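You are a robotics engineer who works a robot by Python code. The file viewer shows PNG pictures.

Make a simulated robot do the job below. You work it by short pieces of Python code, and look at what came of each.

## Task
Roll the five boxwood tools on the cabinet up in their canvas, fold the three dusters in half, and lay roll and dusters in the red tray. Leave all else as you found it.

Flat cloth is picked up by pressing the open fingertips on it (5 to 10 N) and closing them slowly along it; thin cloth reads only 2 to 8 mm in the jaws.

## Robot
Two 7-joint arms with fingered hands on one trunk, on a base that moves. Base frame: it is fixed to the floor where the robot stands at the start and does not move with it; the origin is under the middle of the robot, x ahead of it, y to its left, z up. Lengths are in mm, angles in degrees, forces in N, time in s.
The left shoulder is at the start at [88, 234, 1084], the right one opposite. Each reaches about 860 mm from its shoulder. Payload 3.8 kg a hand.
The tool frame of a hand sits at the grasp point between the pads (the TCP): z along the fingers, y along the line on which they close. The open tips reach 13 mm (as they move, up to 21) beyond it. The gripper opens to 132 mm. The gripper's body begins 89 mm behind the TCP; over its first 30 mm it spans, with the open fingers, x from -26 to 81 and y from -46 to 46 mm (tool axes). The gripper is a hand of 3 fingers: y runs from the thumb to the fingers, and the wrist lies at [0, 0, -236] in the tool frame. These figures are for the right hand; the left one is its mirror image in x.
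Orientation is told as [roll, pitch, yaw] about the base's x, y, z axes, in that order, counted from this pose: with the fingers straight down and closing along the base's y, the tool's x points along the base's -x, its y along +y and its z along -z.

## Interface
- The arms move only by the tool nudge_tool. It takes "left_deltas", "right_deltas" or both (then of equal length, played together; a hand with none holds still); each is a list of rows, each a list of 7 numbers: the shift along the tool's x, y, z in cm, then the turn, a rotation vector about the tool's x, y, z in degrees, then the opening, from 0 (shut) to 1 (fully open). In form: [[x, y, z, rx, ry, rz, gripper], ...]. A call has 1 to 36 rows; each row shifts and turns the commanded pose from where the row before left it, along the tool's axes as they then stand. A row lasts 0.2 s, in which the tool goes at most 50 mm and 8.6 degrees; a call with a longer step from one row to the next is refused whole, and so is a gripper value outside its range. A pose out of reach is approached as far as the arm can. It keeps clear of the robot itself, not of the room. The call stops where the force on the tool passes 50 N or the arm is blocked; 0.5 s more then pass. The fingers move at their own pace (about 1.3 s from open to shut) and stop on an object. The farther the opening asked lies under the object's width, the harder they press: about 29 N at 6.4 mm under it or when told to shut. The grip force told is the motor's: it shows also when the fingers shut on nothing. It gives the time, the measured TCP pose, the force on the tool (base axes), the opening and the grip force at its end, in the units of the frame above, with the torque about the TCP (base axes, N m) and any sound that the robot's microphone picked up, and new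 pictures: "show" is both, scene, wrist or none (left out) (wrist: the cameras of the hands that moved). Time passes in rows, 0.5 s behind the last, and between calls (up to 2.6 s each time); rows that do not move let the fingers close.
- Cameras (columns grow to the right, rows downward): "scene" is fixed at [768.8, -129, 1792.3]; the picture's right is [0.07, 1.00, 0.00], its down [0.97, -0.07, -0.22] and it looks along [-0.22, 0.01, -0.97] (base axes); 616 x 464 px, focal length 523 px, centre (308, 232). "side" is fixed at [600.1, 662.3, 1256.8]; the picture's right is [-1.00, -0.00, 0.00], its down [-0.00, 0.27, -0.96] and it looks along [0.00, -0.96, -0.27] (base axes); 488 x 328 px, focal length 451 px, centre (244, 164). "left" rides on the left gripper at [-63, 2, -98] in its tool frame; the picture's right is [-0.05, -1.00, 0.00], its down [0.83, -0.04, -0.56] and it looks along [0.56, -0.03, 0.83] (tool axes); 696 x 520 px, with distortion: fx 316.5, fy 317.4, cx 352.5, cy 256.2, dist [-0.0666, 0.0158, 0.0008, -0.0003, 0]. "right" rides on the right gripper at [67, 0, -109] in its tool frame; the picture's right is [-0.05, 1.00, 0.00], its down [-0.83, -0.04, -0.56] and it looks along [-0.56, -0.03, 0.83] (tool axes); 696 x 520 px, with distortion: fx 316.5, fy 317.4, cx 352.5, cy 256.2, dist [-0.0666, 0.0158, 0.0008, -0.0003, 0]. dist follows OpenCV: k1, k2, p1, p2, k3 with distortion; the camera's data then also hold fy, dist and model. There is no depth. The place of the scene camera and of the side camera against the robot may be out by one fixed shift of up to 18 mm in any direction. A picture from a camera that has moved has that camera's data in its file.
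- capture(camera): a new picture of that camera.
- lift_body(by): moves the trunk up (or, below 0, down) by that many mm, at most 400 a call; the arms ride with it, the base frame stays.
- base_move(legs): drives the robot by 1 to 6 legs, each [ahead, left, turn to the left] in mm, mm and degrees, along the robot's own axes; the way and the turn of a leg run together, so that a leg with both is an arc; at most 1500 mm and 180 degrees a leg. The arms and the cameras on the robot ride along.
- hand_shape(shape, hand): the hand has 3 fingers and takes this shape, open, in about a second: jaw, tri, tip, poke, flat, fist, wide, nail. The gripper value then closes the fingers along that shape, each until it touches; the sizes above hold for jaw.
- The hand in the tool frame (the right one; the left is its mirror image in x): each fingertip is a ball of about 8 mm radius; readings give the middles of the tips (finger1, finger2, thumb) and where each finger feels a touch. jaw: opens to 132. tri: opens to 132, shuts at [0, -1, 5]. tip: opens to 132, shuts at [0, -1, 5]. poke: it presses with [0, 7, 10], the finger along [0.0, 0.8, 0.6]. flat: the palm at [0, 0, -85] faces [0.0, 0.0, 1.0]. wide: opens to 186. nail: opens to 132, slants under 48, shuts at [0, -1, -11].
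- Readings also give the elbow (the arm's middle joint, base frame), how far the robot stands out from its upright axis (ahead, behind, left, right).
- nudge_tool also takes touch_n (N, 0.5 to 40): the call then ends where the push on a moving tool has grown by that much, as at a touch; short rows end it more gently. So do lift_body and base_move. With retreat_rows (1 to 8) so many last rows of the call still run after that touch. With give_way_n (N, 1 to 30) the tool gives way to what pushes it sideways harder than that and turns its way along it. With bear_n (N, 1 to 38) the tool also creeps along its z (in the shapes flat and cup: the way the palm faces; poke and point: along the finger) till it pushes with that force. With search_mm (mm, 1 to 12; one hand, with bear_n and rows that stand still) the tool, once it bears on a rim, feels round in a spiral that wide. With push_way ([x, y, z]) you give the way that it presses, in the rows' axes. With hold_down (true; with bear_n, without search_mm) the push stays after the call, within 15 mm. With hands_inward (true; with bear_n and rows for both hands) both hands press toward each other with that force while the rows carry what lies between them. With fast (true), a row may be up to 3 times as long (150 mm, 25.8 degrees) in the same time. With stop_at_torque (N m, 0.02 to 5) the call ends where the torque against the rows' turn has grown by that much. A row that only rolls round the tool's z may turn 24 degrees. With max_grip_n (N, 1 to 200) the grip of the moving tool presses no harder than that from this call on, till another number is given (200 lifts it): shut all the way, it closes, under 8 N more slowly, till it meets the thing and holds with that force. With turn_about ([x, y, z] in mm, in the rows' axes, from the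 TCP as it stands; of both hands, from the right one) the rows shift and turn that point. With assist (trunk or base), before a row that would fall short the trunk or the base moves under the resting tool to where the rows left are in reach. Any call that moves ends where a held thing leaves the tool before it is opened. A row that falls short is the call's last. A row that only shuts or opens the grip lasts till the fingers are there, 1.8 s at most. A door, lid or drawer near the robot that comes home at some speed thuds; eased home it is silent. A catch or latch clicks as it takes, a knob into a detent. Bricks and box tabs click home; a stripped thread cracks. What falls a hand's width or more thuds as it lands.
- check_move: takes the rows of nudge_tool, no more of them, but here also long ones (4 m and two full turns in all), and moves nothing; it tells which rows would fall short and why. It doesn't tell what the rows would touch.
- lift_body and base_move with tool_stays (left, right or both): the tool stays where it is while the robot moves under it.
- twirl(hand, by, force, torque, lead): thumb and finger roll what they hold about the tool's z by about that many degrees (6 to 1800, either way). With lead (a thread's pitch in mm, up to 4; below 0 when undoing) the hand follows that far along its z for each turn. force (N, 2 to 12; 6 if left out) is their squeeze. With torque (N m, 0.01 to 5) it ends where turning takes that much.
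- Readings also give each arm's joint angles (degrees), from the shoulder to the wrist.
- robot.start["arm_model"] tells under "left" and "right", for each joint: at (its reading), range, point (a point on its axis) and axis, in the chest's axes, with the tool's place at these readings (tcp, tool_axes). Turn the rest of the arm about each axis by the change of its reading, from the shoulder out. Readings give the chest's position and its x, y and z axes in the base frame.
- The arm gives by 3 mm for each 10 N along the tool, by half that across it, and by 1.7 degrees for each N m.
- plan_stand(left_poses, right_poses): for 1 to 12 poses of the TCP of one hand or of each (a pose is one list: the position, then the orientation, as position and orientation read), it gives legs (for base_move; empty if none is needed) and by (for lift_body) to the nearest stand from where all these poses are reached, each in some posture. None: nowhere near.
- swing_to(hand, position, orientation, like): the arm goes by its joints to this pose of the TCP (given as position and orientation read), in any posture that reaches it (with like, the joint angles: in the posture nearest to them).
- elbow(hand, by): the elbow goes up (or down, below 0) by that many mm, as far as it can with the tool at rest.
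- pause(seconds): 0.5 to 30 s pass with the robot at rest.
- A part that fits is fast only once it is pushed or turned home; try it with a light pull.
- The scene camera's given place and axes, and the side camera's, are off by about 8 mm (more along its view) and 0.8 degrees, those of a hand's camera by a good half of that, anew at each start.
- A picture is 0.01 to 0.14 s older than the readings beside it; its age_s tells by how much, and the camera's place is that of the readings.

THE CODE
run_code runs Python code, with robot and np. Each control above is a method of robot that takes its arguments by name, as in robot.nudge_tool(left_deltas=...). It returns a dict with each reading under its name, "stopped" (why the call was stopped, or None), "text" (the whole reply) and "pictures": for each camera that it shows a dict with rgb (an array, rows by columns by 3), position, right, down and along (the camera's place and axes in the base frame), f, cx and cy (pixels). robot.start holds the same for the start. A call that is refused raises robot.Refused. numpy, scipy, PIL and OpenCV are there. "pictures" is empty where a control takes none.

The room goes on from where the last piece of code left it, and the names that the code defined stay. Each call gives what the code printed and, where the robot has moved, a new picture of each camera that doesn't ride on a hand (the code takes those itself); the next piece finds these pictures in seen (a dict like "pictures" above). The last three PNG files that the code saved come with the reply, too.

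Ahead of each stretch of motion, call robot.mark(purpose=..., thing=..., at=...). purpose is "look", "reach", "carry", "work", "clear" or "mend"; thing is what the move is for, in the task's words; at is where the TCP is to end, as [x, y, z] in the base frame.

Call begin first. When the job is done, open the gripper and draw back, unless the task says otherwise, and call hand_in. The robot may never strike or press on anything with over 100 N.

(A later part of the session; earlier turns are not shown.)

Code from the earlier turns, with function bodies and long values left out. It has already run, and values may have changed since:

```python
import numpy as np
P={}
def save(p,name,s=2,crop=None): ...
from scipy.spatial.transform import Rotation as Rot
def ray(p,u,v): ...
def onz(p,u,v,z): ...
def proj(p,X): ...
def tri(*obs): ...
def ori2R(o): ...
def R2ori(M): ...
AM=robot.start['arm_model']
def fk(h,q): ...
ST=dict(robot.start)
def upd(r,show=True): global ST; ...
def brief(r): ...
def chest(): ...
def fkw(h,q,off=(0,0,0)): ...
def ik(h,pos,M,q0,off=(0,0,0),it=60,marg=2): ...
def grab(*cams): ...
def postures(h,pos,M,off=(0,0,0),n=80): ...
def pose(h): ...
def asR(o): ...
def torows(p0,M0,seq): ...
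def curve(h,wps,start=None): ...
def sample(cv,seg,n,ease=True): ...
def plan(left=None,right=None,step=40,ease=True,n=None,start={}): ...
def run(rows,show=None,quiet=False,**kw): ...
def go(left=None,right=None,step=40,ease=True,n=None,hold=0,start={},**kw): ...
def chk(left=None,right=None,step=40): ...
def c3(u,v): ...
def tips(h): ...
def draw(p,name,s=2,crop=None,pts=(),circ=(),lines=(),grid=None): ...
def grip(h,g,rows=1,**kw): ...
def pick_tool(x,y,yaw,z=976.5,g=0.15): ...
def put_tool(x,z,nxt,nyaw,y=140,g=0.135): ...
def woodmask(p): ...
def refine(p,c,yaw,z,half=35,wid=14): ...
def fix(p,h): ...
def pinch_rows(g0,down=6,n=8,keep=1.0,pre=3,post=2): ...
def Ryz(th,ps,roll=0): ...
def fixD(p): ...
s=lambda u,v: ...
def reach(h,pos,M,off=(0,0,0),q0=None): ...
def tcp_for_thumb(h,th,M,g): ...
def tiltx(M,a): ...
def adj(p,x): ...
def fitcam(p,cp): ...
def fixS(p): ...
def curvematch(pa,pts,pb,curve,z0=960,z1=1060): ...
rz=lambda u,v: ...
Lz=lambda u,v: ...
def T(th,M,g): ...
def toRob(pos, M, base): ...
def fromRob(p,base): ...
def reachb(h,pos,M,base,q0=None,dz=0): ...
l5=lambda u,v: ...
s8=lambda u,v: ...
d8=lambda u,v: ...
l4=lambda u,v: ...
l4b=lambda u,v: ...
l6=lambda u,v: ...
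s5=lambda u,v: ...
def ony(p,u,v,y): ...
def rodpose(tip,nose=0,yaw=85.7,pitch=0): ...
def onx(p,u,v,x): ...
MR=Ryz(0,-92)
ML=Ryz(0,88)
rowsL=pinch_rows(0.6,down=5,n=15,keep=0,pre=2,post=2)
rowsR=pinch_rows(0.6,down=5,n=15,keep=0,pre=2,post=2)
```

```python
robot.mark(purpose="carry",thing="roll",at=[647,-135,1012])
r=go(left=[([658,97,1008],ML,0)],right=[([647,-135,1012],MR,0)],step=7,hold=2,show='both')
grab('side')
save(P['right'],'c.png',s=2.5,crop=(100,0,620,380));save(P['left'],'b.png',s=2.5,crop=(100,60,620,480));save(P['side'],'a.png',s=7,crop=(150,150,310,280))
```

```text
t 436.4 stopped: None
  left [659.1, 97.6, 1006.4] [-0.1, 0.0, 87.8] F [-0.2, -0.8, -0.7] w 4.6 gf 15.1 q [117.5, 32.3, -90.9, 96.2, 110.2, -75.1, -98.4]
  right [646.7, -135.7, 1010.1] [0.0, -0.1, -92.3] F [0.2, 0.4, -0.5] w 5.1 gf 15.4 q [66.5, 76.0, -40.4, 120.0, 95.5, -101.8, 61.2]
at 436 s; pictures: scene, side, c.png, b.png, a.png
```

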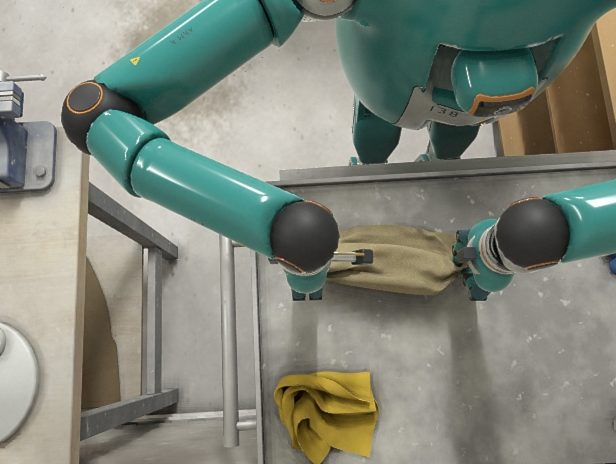

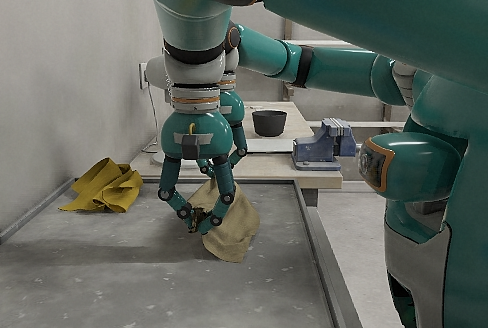

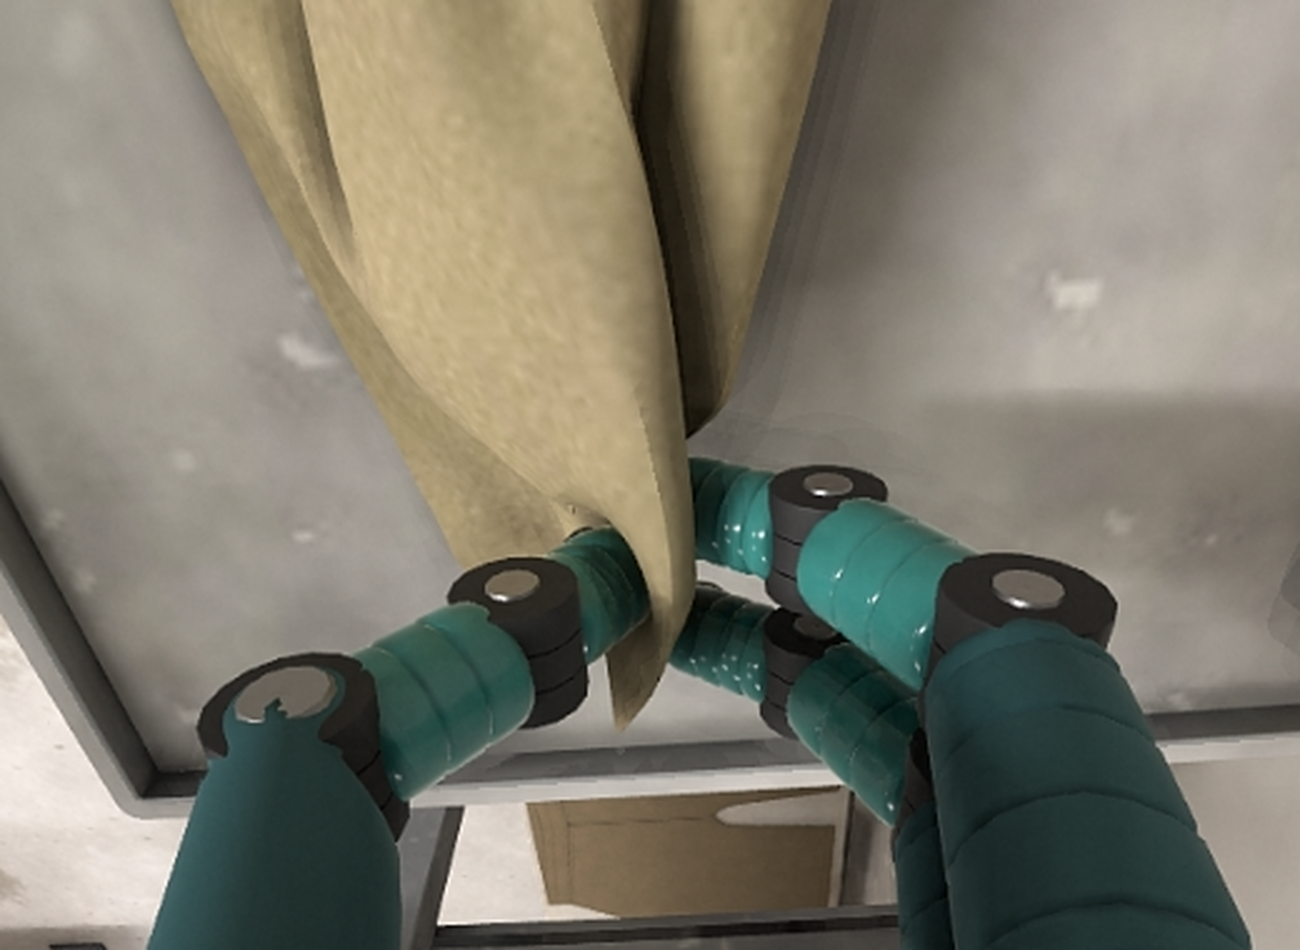

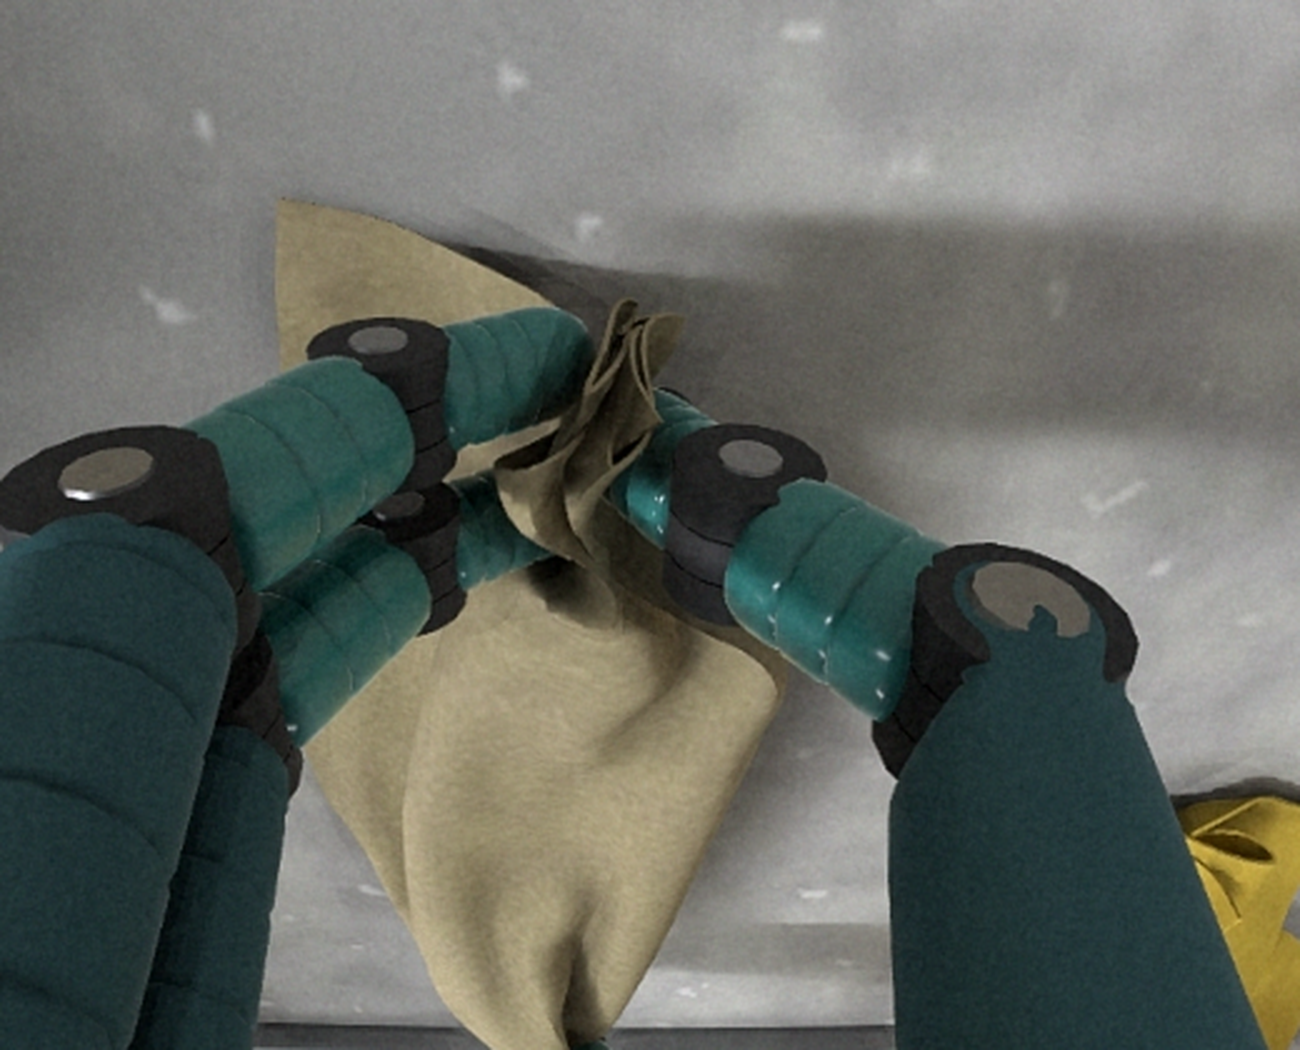

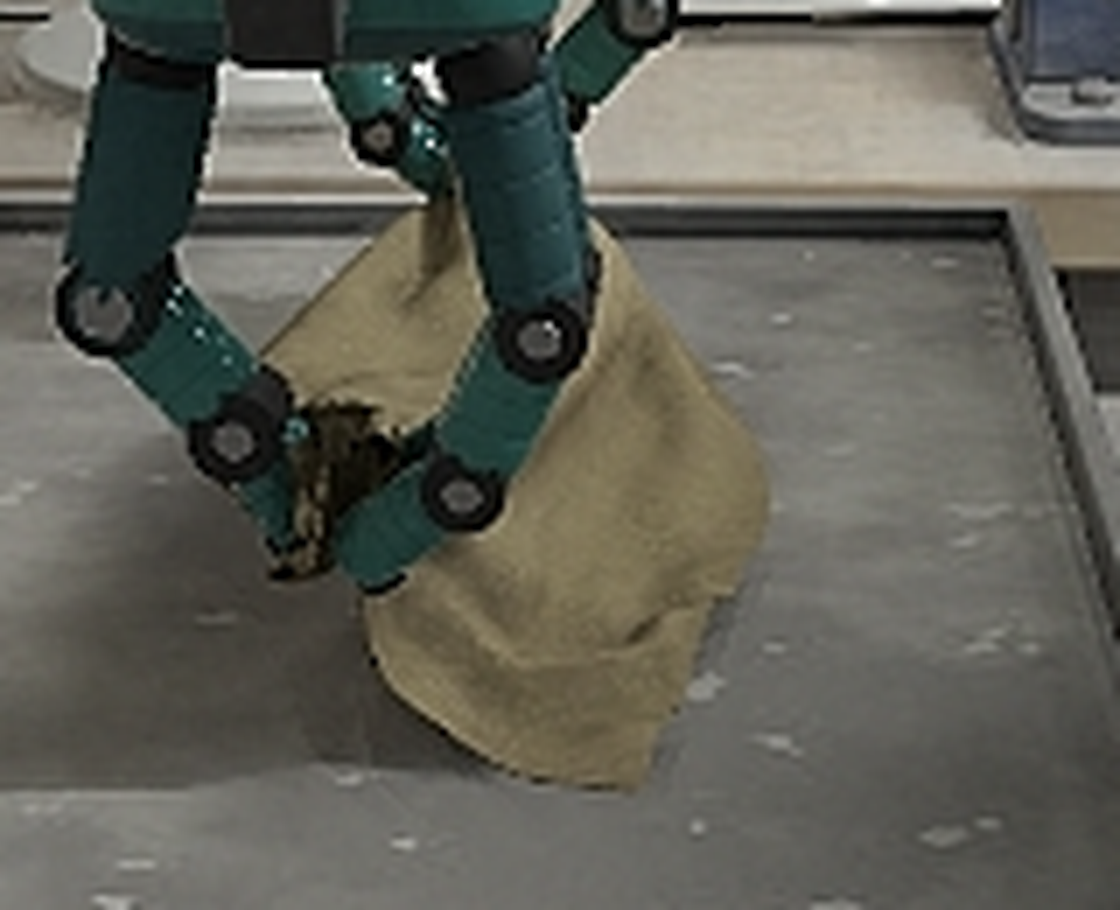

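```python
def Rt(yaw,roll=0,pitch=0): return Rot.from_euler('x',roll,degrees=True).as_matrix()@Rot.from_euler('y',pitch,degrees=True).as_matrix()@ori2R([0,0,yaw])
def track(h,steps,q0=None,n=8,verbose=True):
    q=np.array(q0 if q0 is not None else ST[h+'_joint angles'],float)
    prev=steps[0]
    for s in steps[1:]:
        worst=0;ymax=-1e9
        for t in np.linspace(0,1,n+1)[1:]:
            pos=(1-t)*np.array(prev[0],float)+t*np.array(s[0],float);b=(1-t)*np.array(prev[2],float)+t*np.array(s[2],float)
            M=Rot.from_rotvec(t*Rot.from_matrix(s[1]@prev[1].T).as_rotvec()).as_matrix()@prev[1]
            p,Mr=toRob(pos,M,b);q,e=ik(h,p,Mr,q,it=60);worst=max(worst,e)
            el=fromRob(fkw(h,q)[2][3],b);ymax=max(ymax,el[1])
        if verbose:print(h,np.round(s[0]),np.round(s[2]),'err',round(worst,1),'q',q.round(),'elbow',el.round(),'ymax',round(ymax))
        prev=s
    return q
B0=tuple(ST['robot x, y, heading']);print(B0,ST['stands out'])
for B1 in [(260,245,60),(255,235,55),(260,245,45)]:
    print('---',B1)
    track('left',[(pose('left')[0],pose('left')[1],B0),([660,110,1100],Rt(88),B0),([620,420,1110],Rt(135),B0),([620,420,1110],Rt(135),B1),([590,580,1060],Rt(175,10),B1),([585,665,930],Rt(180,20),B1),([585,620,865],Rt(180,20),B1),([585,650,860],Rt(180,20),B1)])
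    track('right',[(pose('right')[0],pose('right')[1],B0),([648,-123,1100],Rt(-92),B0),([785,255,1110],Rt(-45),B0),([785,255,1110],Rt(-45),B1),([822,560,1060],Rt(-5,10),B1),([818,665,930],Rt(0,20),B1),([818,620,865],Rt(0,20),B1),([818,650,860],Rt(0,20),B1)])
print(AM['left']['range'],AM['right']['range'])
print(Rt(0,20)@[0,0,-236])
```

```text
(262.9, 141.2, -0.2) [450.0, 280.0, 320.0, 580.0]
--- (260, 245, 60)
left [ 660  110 1100] [263. 141.  -0.] err 0.2 q [ 124.   37.  -86.   93.  118.  -84. -102.] elbow [ 580.  398. 1352.] ymax 398
left [ 620  420 1110] [263. 141.  -0.] err 0.0 q [124.  91. -94. 121. 117. -90. -82.] elbow [ 419.  641. 1334.] ymax 641
left [ 620  420 1110] [260 245  60] err 0.2 q [ 132.    3.  -80.   61.  120.  -89. -111.] elbow [ 338.  520. 1336.] ymax 636
left [ 590  580 1060] [260 245  60] err 0.5 q [128.  15. -95.  69. 114. -81. -80.] elbow [ 297.  583. 1334.] ymax 583
left [585 665 930] [260 245  60] err 0.5 q [ 118.   12. -108.   67.  100.  -69.  -73.] elbow [ 310.  601. 1268.] ymax 601
left [585 620 865] [260 245  60] err 0.1 q [ 114.    5. -111.   69.   96.  -65.  -64.] elbow [ 329.  585. 1236.] ymax 599
left [585 650 860] [260 245  60] err 0.0 q [ 112.    6. -111.   65.   96.  -64.  -68.] elbow [ 324.  594. 1226.] ymax 594
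right [ 648 -123 1100] [263. 141.  -0.] err 0.2 q [  79.   74.  -38.  115.  105. -112.   64.] elbow [ 495. -351. 1218.] ymax -351
right [ 785  255 1110] [263. 141.  -0.] err 0.4 q [ 118.    1.  -58.   23.   86. -105.    3.] elbow [ 570.   60. 1272.] ymax 60
right [ 785  255 1110] [260 245  60] err 0.4 q [ 58. 130. -42. 120. 123. -86.  32.] elbow [ 693.  -29. 1351.] ymax 15
right [ 822  560 1060] [260 245  60] err 0.1 q [  76.   65.  -39.   81.   84. -102.    6.] elbow [ 795.  241. 1186.] ymax 241
right [818 665 930] [260 245  60] err 0.5 q [ 70.  51. -44.  68.  73. -79.  -4.] elbow [ 768.  291. 1117.] ymax 291
right [818 620 865] [260 245  60] err 0.1 q [ 59.  55. -43.  77.  72. -72.  -2.] elbow [ 779.  243. 1085.] ymax 285
right [818 650 860] [260 245  60] err 0.1 q [ 63.  50. -45.  69.  71. -72.  -5.] elbow [ 766.  275. 1084.] ymax 275
--- (255, 235, 55)
left [ 660  110 1100] [263. 141.  -0.] err 0.2 q [ 124.   37.  -86.   93.  118.  -84. -102.] elbow [ 580.  398. 1352.] ymax 398
left [ 620  420 1110] [263. 141.  -0.] err 0.0 q [124.  91. -94. 121. 117. -90. -82.] elbow [ 419.  641. 1334.] ymax 641
left [ 620  420 1110] [255 235  55] err 0.1 q [ 130.    9.  -82.   64.  120.  -89. -108.] elbow [ 342.  531. 1338.] ymax 636
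left [ 590  580 1060] [255 235  55] err 0.5 q [126.  21. -96.  72. 113. -81. -78.] elbow [ 299.  593. 1336.] ymax 593
left [585 665 930] [255 235  55] err 0.5 q [ 116.   18. -108.   71.   99.  -69.  -70.] elbow [ 312.  611. 1272.] ymax 611
left [585 620 865] [255 235  55] err 0.1 q [ 113.   11. -111.   73.   95.  -65.  -61.] elbow [ 334.  595. 1239.] ymax 610
left [585 650 860] [255 235  55] err 0.0 q [ 111.   13. -112.   69.   95.  -64.  -66.] elbow [ 328.  604. 1230.] ymax 604
right [ 648 -123 1100] [263. 141.  -0.] err 0.2 q [  79.   74.  -38.  115.  105. -112.   64.] elbow [ 495. -351. 1218.] ymax -351
right [ 785  255 1110] [263. 141.  -0.] err 0.4 q [ 118.    1.  -58.   23.   86. -105.    3.] elbow [ 570.   60. 1272.] ymax 60
right [ 785  255 1110] [255 235  55] err 0.5 q [ 61. 113. -35. 116. 116. -96.  39.] elbow [ 727.  -35. 1302.] ymax 18
right [ 822  560 1060] [255 235  55] err 0.0 q [  84.   56.  -45.   71.   82. -101.    1.] elbow [ 772.  242. 1193.] ymax 242
right [818 665 930] [255 235  55] err 0.5 q [ 78.  41. -48.  55.  74. -77. -11.] elbow [ 737.  297. 1128.] ymax 297
right [818 620 865] [255 235  55] err 0.2 q [ 67.  47. -48.  66.  72. -72.  -7.] elbow [ 753.  247. 1089.] ymax 290
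right [818 650 860] [255 235  55] err 0.1 q [ 71.  41. -49.  56.  72. -71. -11.] elbow [ 737.  281. 1092.] ymax 281
--- (260, 245, 45)
left [ 660  110 1100] [263. 141.  -0.] err 0.2 q [ 124.   37.  -86.   93.  118.  -84. -102.] elbow [ 580.  398. 1352.] ymax 398
left [ 620  420 1110] [263. 141.  -0.] err 0.0 q [124.  91. -94. 121. 117. -90. -82.] elbow [ 419.  641. 1334.] ymax 641
left [ 620  420 1110] [260 245  45] err 0.1 q [128.  20. -84.  77. 120. -86. -98.] elbow [ 365.  577. 1351.] ymax 639
left [ 590  580 1060] [260 245  45] err 0.5 q [126.  34. -98.  86. 112. -80. -68.] elbow [ 314.  640. 1352.] ymax 640
left [585 665 930] [260 245  45] err 0.5 q [ 116.   31. -111.   86.   95.  -69.  -59.] elbow [ 331.  658. 1292.] ymax 658
left [585 620 865] [260 245  45] err 0.1 q [ 112.   23. -113.   87.   91.  -65.  -50.] elbow [ 360.  640. 1256.] ymax 656
left [585 650 860] [260 245  45] err 0.0 q [ 111.   25. -114.   84.   90.  -64.  -54.] elbow [ 352.  651. 1250.] ymax 651
right [ 648 -123 1100] [263. 141.  -0.] err 0.2 q [  79.   74.  -38.  115.  105. -112.   64.] elbow [ 495. -351. 1218.] ymax -351
right [ 785  255 1110] [263. 141.  -0.] err 0.4 q [ 118.    1.  -58.   23.   86. -105.    3.] elbow [ 570.   60. 1272.] ymax 60
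right [ 785  255 1110] [260 245  45] err 0.3 q [  73.   91.  -38.  111.  108. -107.   43.] elbow [ 745.  -25. 1250.] ymax 21
right [ 822  560 1060] [260 245  45] err 0.1 q [ 92.  43. -51.  60.  82. -98.  -5.] elbow [ 742.  244. 1206.] ymax 244
right [818 665 930] [260 245  45] err 0.4 q [ 87.  25. -53.  36.  77. -74. -20.] elbow [ 693.  313. 1147.] ymax 313
right [818 620 865] [260 245  45] err 0.3 q [ 76.  33. -54.  53.  74. -70. -14.] elbow [ 722.  256. 1100.] ymax 304
right [818 650 860] [260 245  45] err 0.2 q [ 80.  25. -54.  39.  75. -68. -20.] elbow [ 696.  297. 1108.] ymax 297
[[-66.0, 170.0], [-23.0, 147.0], [-147.0, 147.0], [2.0, 144.0], [-164.0, 164.0], [-115.0, 115.0], [-172.0, 172.0]] [[-66.0, 170.0], [-23.0, 147.0], [-147.0, 147.0], [2.0, 144.0], [-164.0, 164.0], [-115.0, 115.0], [-172.0, 172.0]]
[  0.         -80.71675382 221.76745851]
at 436 s; pictures: none, as the robot has not moved
```

```python
robot.mark(purpose="carry",thing="roll",at=[680,-135,1100])
r=go(left=[([668,97,1060],Rt(90),0),([672,98,1097],Rt(92),0)],right=[([668,-135,1063],Rt(-90),0),([680,-134,1100],Rt(-88),0)],step=16,hold=2,show='both')
grab('side')
save(P['right'],'c.png',s=1.6);save(P['left'],'b.png',s=1.6);save(P['side'],'a.png',s=6,crop=(130,120,310,280))
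print(ST['left_elbow'],ST['right_elbow'])
```

```text
t 438.5 stopped: None
  left [671.8, 97.2, 1097.1] [0.1, 0.0, 91.9] F [0.1, -0.6, -0.7] w 4.6 gf 15.3 q [124.6, 34.2, -87.1, 88.6, 118.5, -84.0, -100.6]
  right [680.6, -134.0, 1099.8] [-0.3, 0.1, -87.8] F [0.4, 0.4, -0.5] w 5.1 gf 15.4 q [89.7, 77.4, -54.4, 107.7, 105.8, -104.4, 51.6]
[582.0, 382.1, 1350.2] [489.1, -349.1, 1255.0]
at 439 s; pictures: scene, side, c.png, b.png, a.png
```

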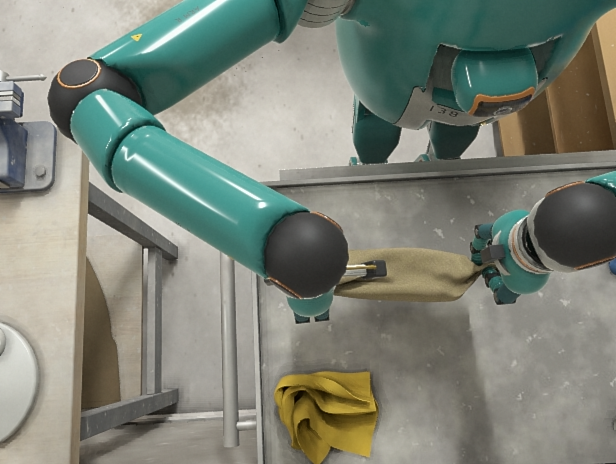

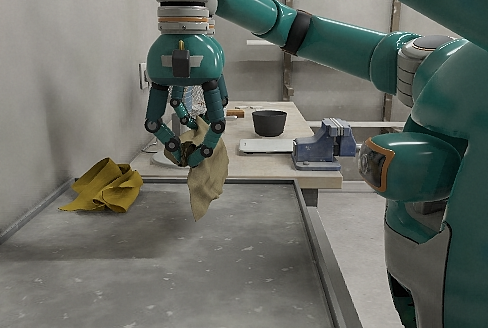

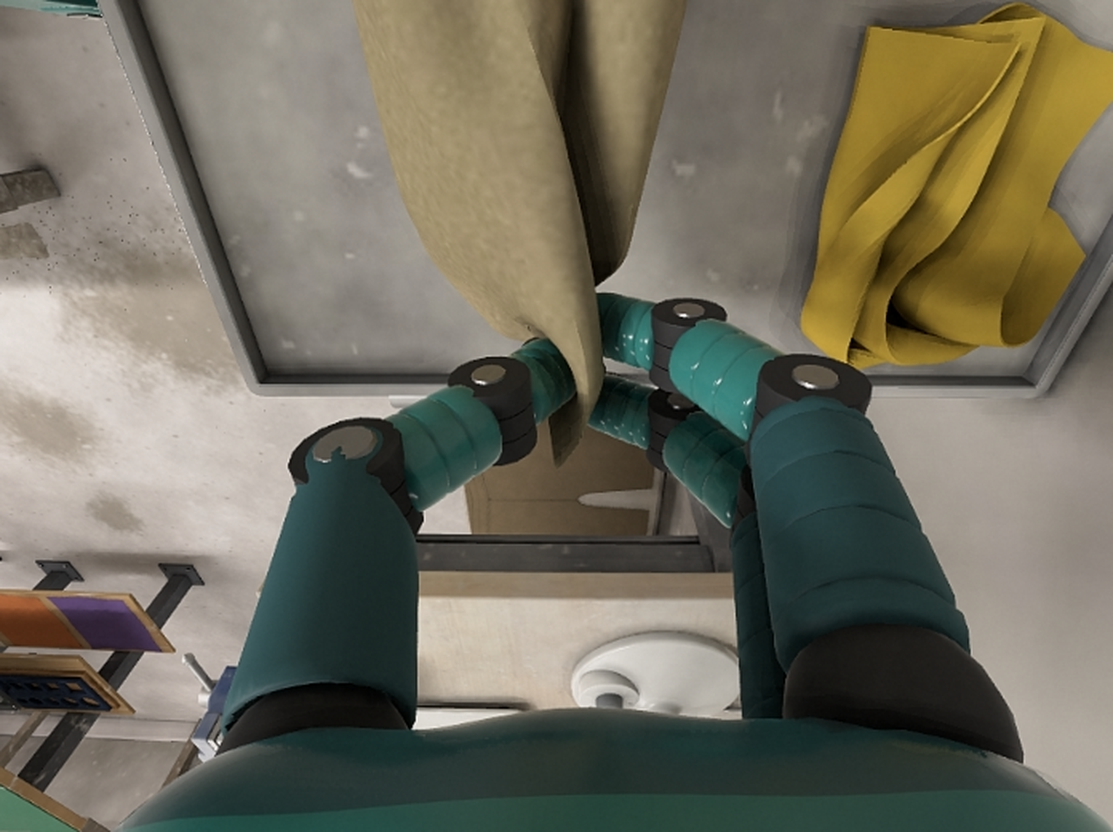

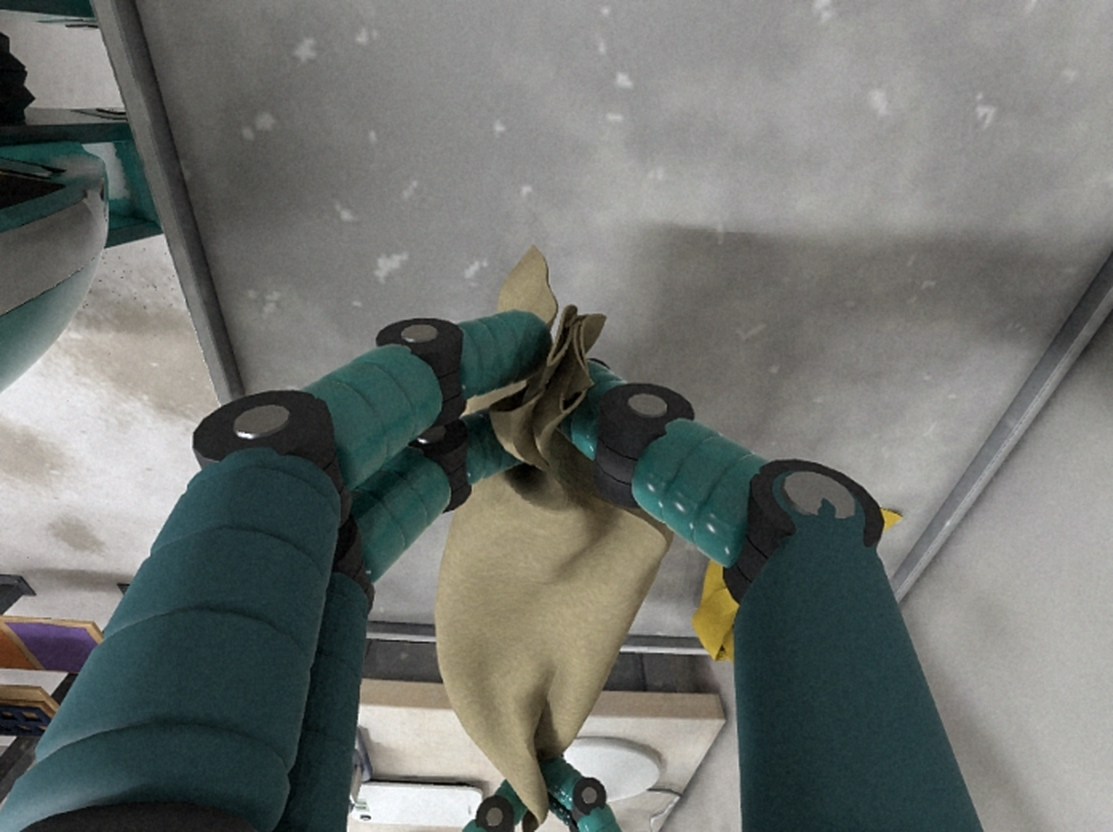

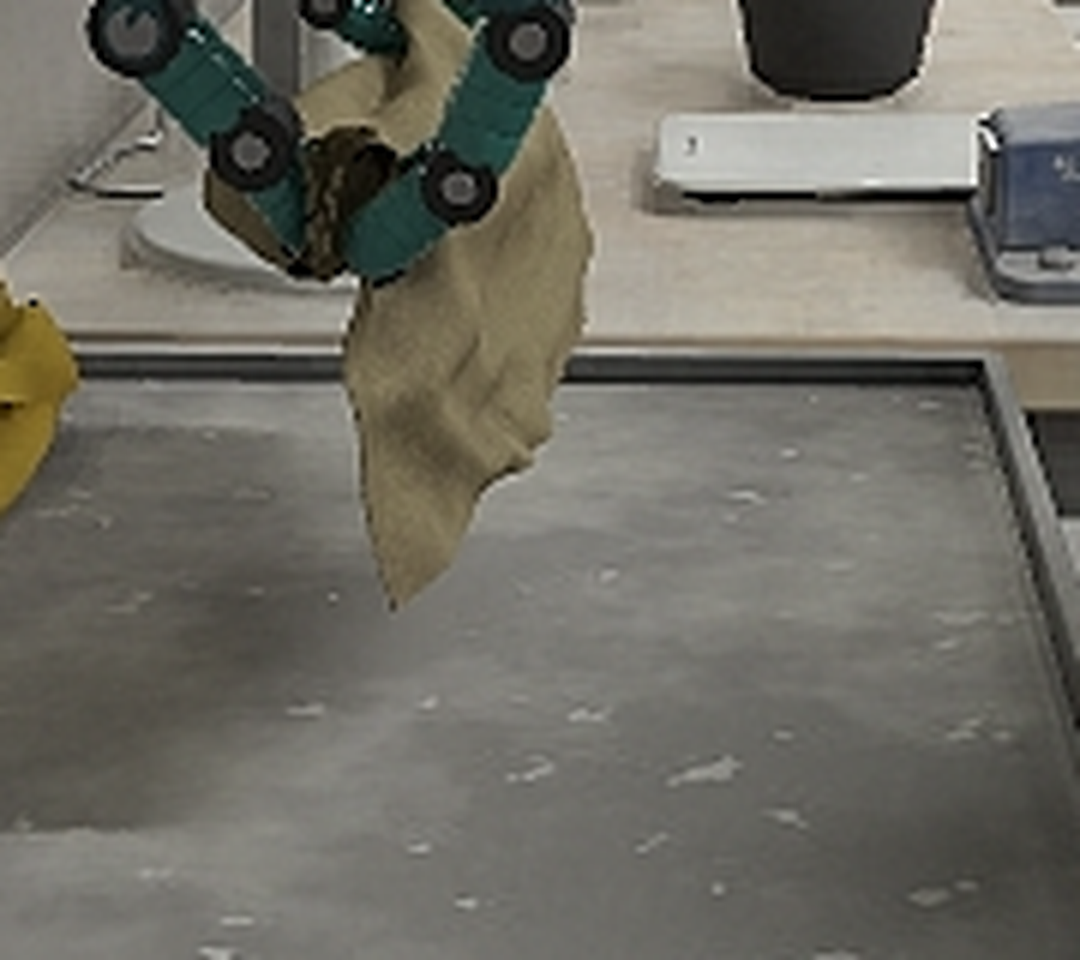

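```python
ps=fixD(P['side']);pl=fix(P['left'],'left')
print('corner',tri((ps,195.5,221.2),(pl,533/1.6,245/1.6)))
for (u,v,y) in [(480,490,60),(530,465,40),(550,435,0),(583,330,-60),(592,240,-100)]:
    print(ony(ps,130+u/6,120+v/6,y).round())
def legs_to(pts):
    cur=np.array(ST['robot x, y, heading'],float);out=[]
    for p in pts:
        p=np.array(p,float);th=np.radians(p[2]-cur[2]);d=p[:2]-cur[:2];a=-(np.radians(cur[2])+th/2)
        w=np.array([[np.cos(a),-np.sin(a)],[np.sin(a),np.cos(a)]])@d/(2*np.sin(th/2)/th if abs(th)>1e-6 else 1)
        out.append([round(w[0],1),round(w[1],1),round(np.degrees(th),1)]);cur=p
    return out
L=legs_to([(248,190,25),(250,243,58)]);print(L)
robot.mark(purpose="carry",thing="roll",at=[700,450,1100])
r=robot.base_move(legs=L);upd(r)
print(ST['robot x, y, heading'],ST['left_elbow'],ST['right_elbow'])
grab('left','right','side')
save(P['right'],'c.png',s=1.6);save(P['left'],'b.png',s=1.6)
```

```text
corner (array([ 661.7,  109.8, 1015.1]), [0.0, 0.0])
[ 646.   60. 1024.]
[ 636.   40. 1023.]
[ 633.    0. 1017.]
[ 627.  -60. 1027.]
[ 625. -100. 1042.]
[[np.float64(-4.1), np.float64(51.3), np.float64(25.2)], [np.float64(37.1), np.float64(38.9), np.float64(33.0)]]
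t 453.2 stopped: None
  left [500.7, 565.9, 1096.1] [0.1, 0.0, 150.1] F [0.4, -0.3, -0.9] w 4.4 gf 14.9 q [124.5, 34.1, -87.1, 88.5, 118.5, -84.0, -100.7]
  right [701.8, 451.1, 1099.4] [-0.3, 0.1, -29.6] F [-0.5, 0.6, -0.4] w 5.1 gf 15.3 q [89.6, 77.4, -54.4, 107.7, 105.8, -104.4, 51.6]
[249.3, 240.6, 58.2] [212.1, 639.1, 1350.2] [783.9, 174.8, 1255.0]
at 454 s; pictures: scene, side, c.png, b.png
```

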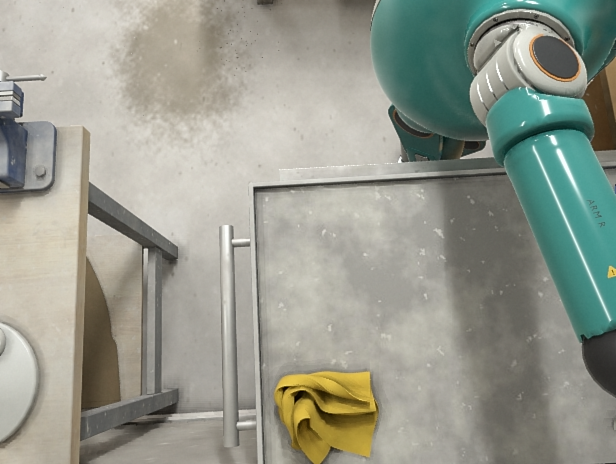

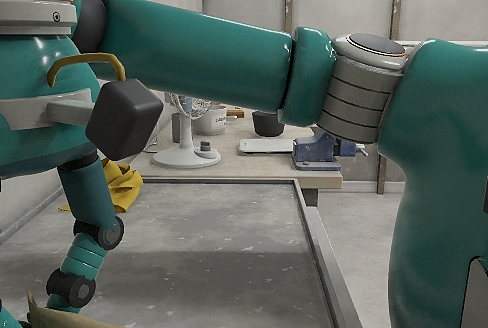

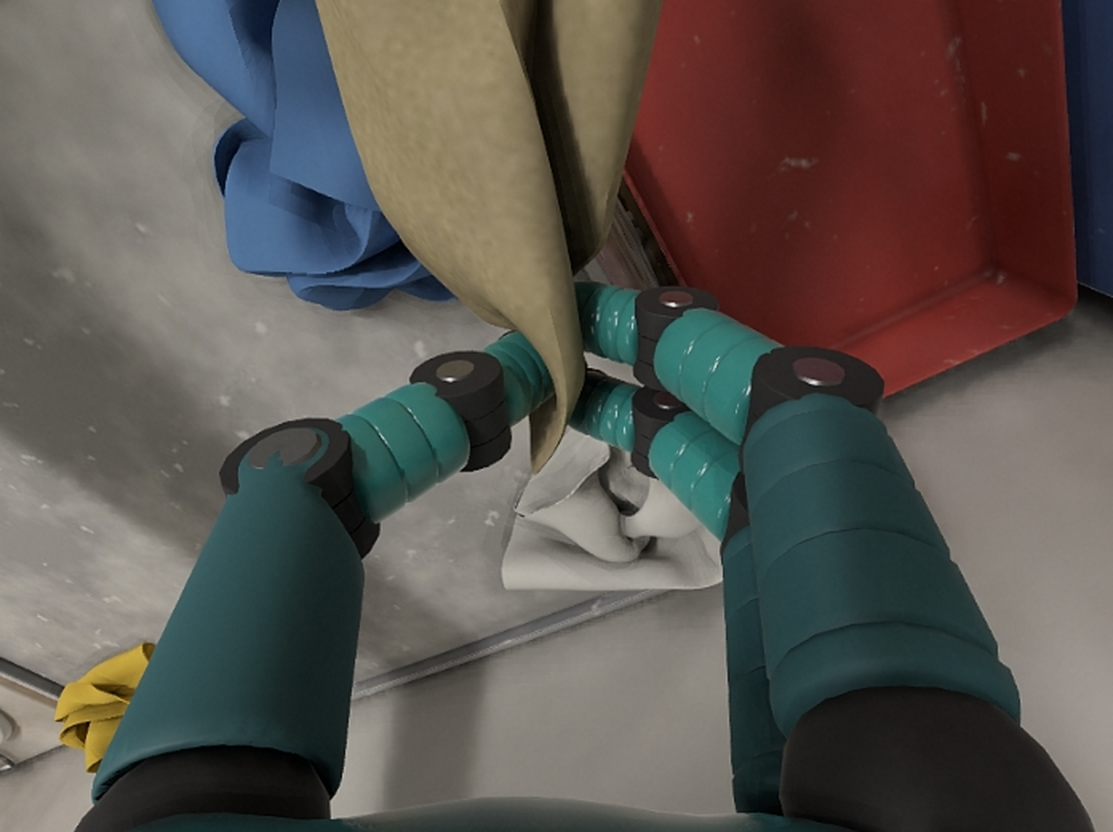

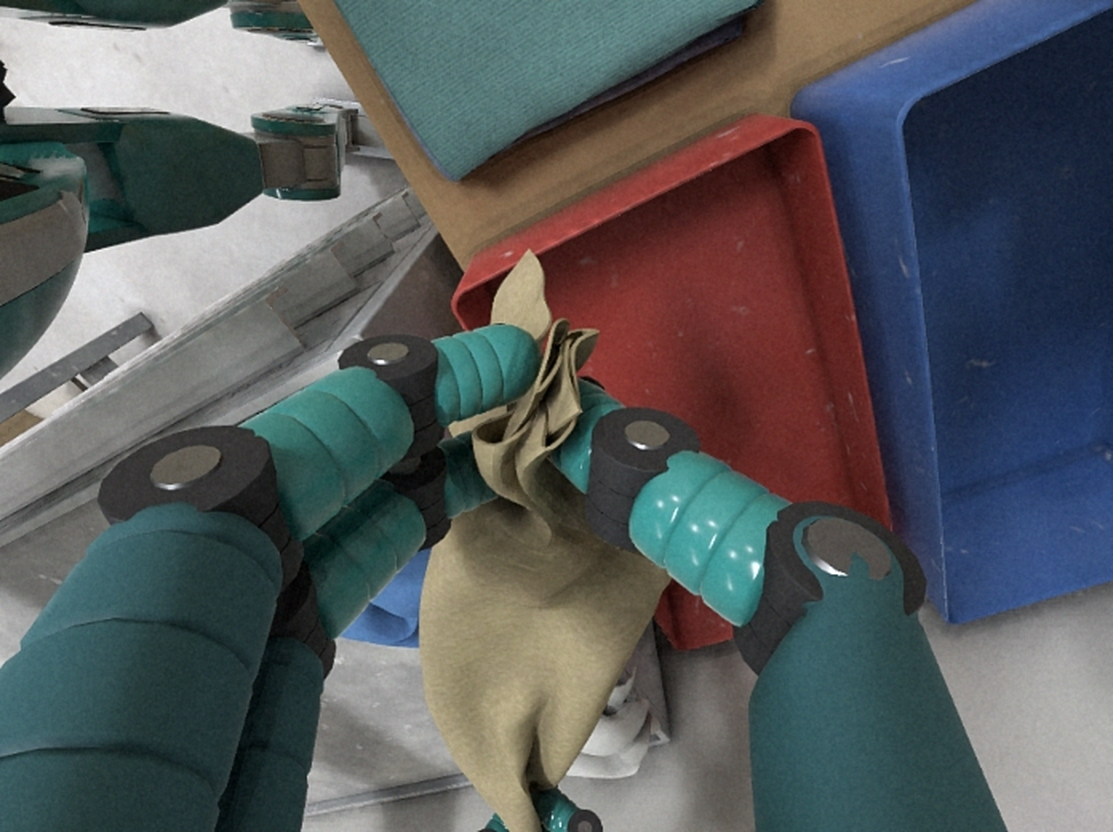

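```python
rim=[[520,484,901],[930,484,901],[930,700,901],[520,700,901],[520,484,901]]
flo=[[528,497,841],[922,497,841],[922,690,841],[528,690,841],[528,497,841]]
pl=fix(P['left'],'left');pr=fix(P['right'],'right')
draw(pl,'b.png',s=1.8,lines=[rim,flo]);draw(pr,'c.png',s=1.8,lines=[rim,flo])
print(tri((pl,668/1.6,650/1.6),(pr,1078/1.6,312/1.6)))
```

```text
(array([ 731.4,  545.5, 1060.8]), [44.4, 44.4])
at 454 s; pictures: b.png, c.png
```

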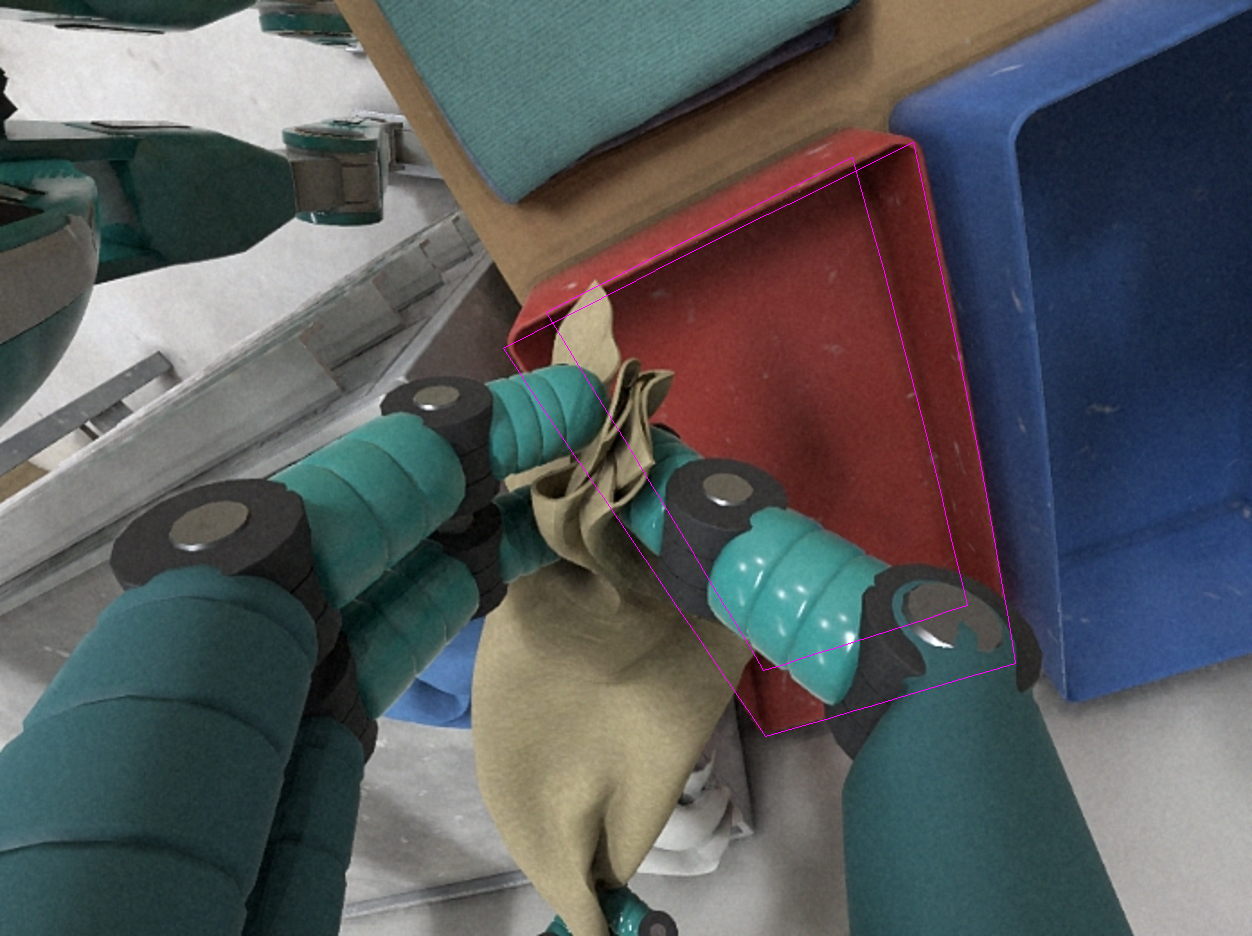

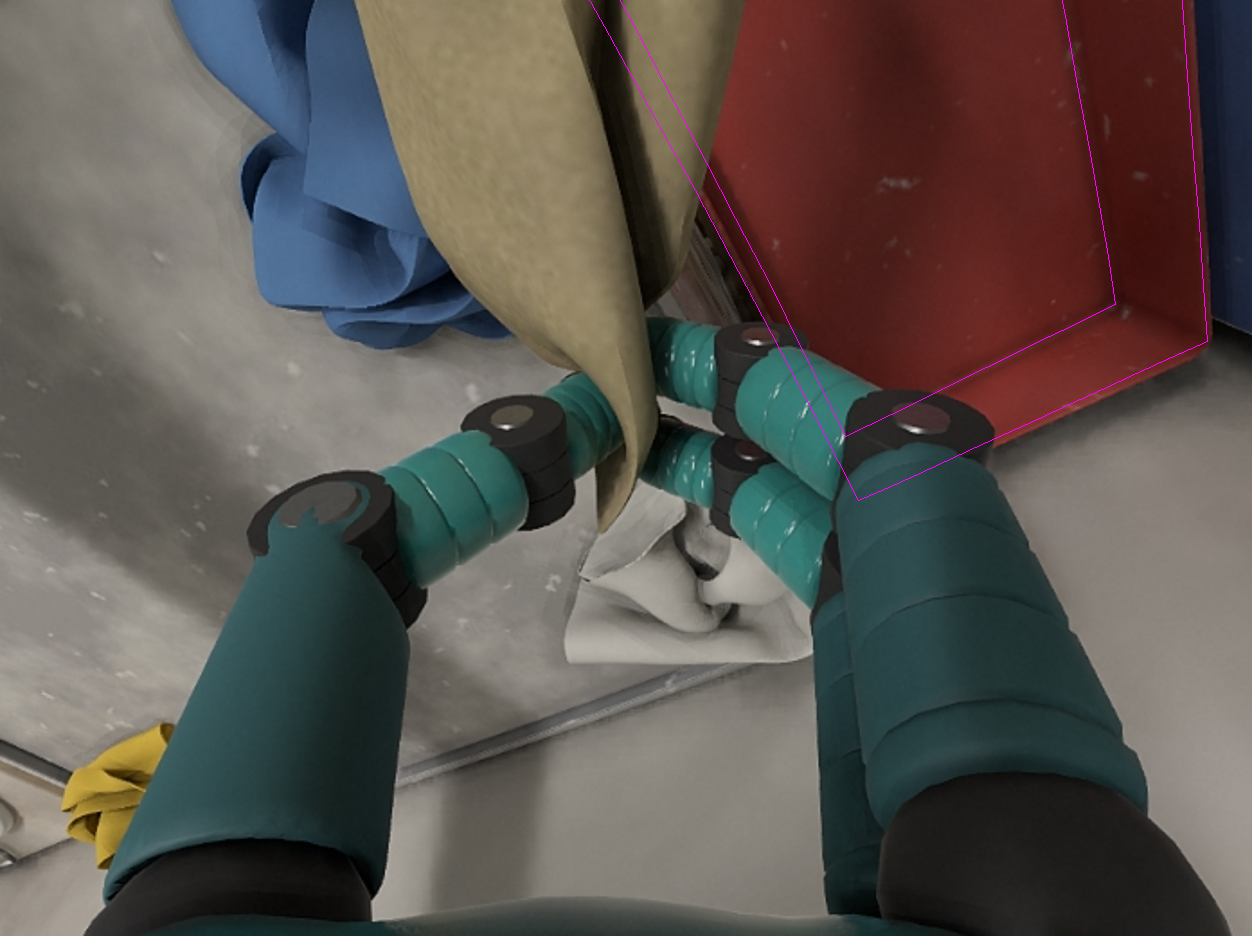

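```python
def bar(c,ang,half=115.8,tilt=0,dzl=-3):
    # hands on a rigid bar: centre c, direction right->left at angle ang, tilt about the bar (wrists toward the tail side)
    a=np.radians(ang);u=np.array([np.cos(a),np.sin(a),0]);c=np.array(c,float)
    T=Rot.from_rotvec(-u*np.radians(tilt)).as_matrix()
    return (c+u*half+[0,0,dzl],T@ori2R([0,0,ang]),0),(c-u*half,T@ori2R([0,0,ang-180]),0)
W=[bar([660,560,1085],165,tilt=8),bar([700,630,1020],178,tilt=18),bar([705,675,955],180,tilt=22)]
print(W[-1][0][1]@[0,0,-236],W[-1][1][1]@[0,0,-236])
W2=W+[bar([705,683,928],180,tilt=24),bar([705,640,880],180,tilt=28),bar([705,620,863],180,tilt=28),bar([705,652,860],180,tilt=20)]
chk([w[0] for w in W2],[w[1] for w in W2])
robot.mark(purpose="carry",thing="roll",at=[821,675,955])
r=go(left=[w[0] for w in W],right=[w[1] for w in W],step=22,show='wrist')
pl=fix(P['left'],'left');pr=fix(P['right'],'right')
draw(pl,'b.png',s=1.8,lines=[rim,flo]);draw(pr,'c.png',s=1.8,lines=[rim,flo])
print(ST['left_elbow'],ST['right_elbow'])
```

```text
[-1.08267541e-14 -8.84071560e+01  2.18815390e+02] [-1.08267541e-14 -8.84071560e+01  2.18815390e+02]
every row is in reach
left fingertips at the last pose, as now bent (base frame): [[577.0, 645.0, 851.0], [601.0, 645.0, 851.0], [589.0, 658.0, 857.0]]
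right fingertips at the last pose, as now bent (base frame): [[809.0, 660.0, 859.0], [833.0, 660.0, 859.0], [821.0, 646.0, 856.0]]
t 459.9 stopped: None
  left [589.7, 674.2, 952.9] [-22.0, -0.1, 179.8] F [0.0, -0.4, -1.2] w 3.7 gf 14.8 q [117.3, 12.3, -105.6, 63.8, 98.4, -72.4, -74.9]
  right [821.0, 674.8, 955.0] [22.1, 0.1, -0.1] F [-0.3, 0.3, -0.1] w 4.8 gf 15.4 q [80.3, 50.7, -57.1, 59.7, 84.0, -72.0, -8.1]
[307.2, 597.1, 1268.9] [752.1, 295.1, 1157.9]
at 460 s; pictures: scene, side, b.png, c.png
```

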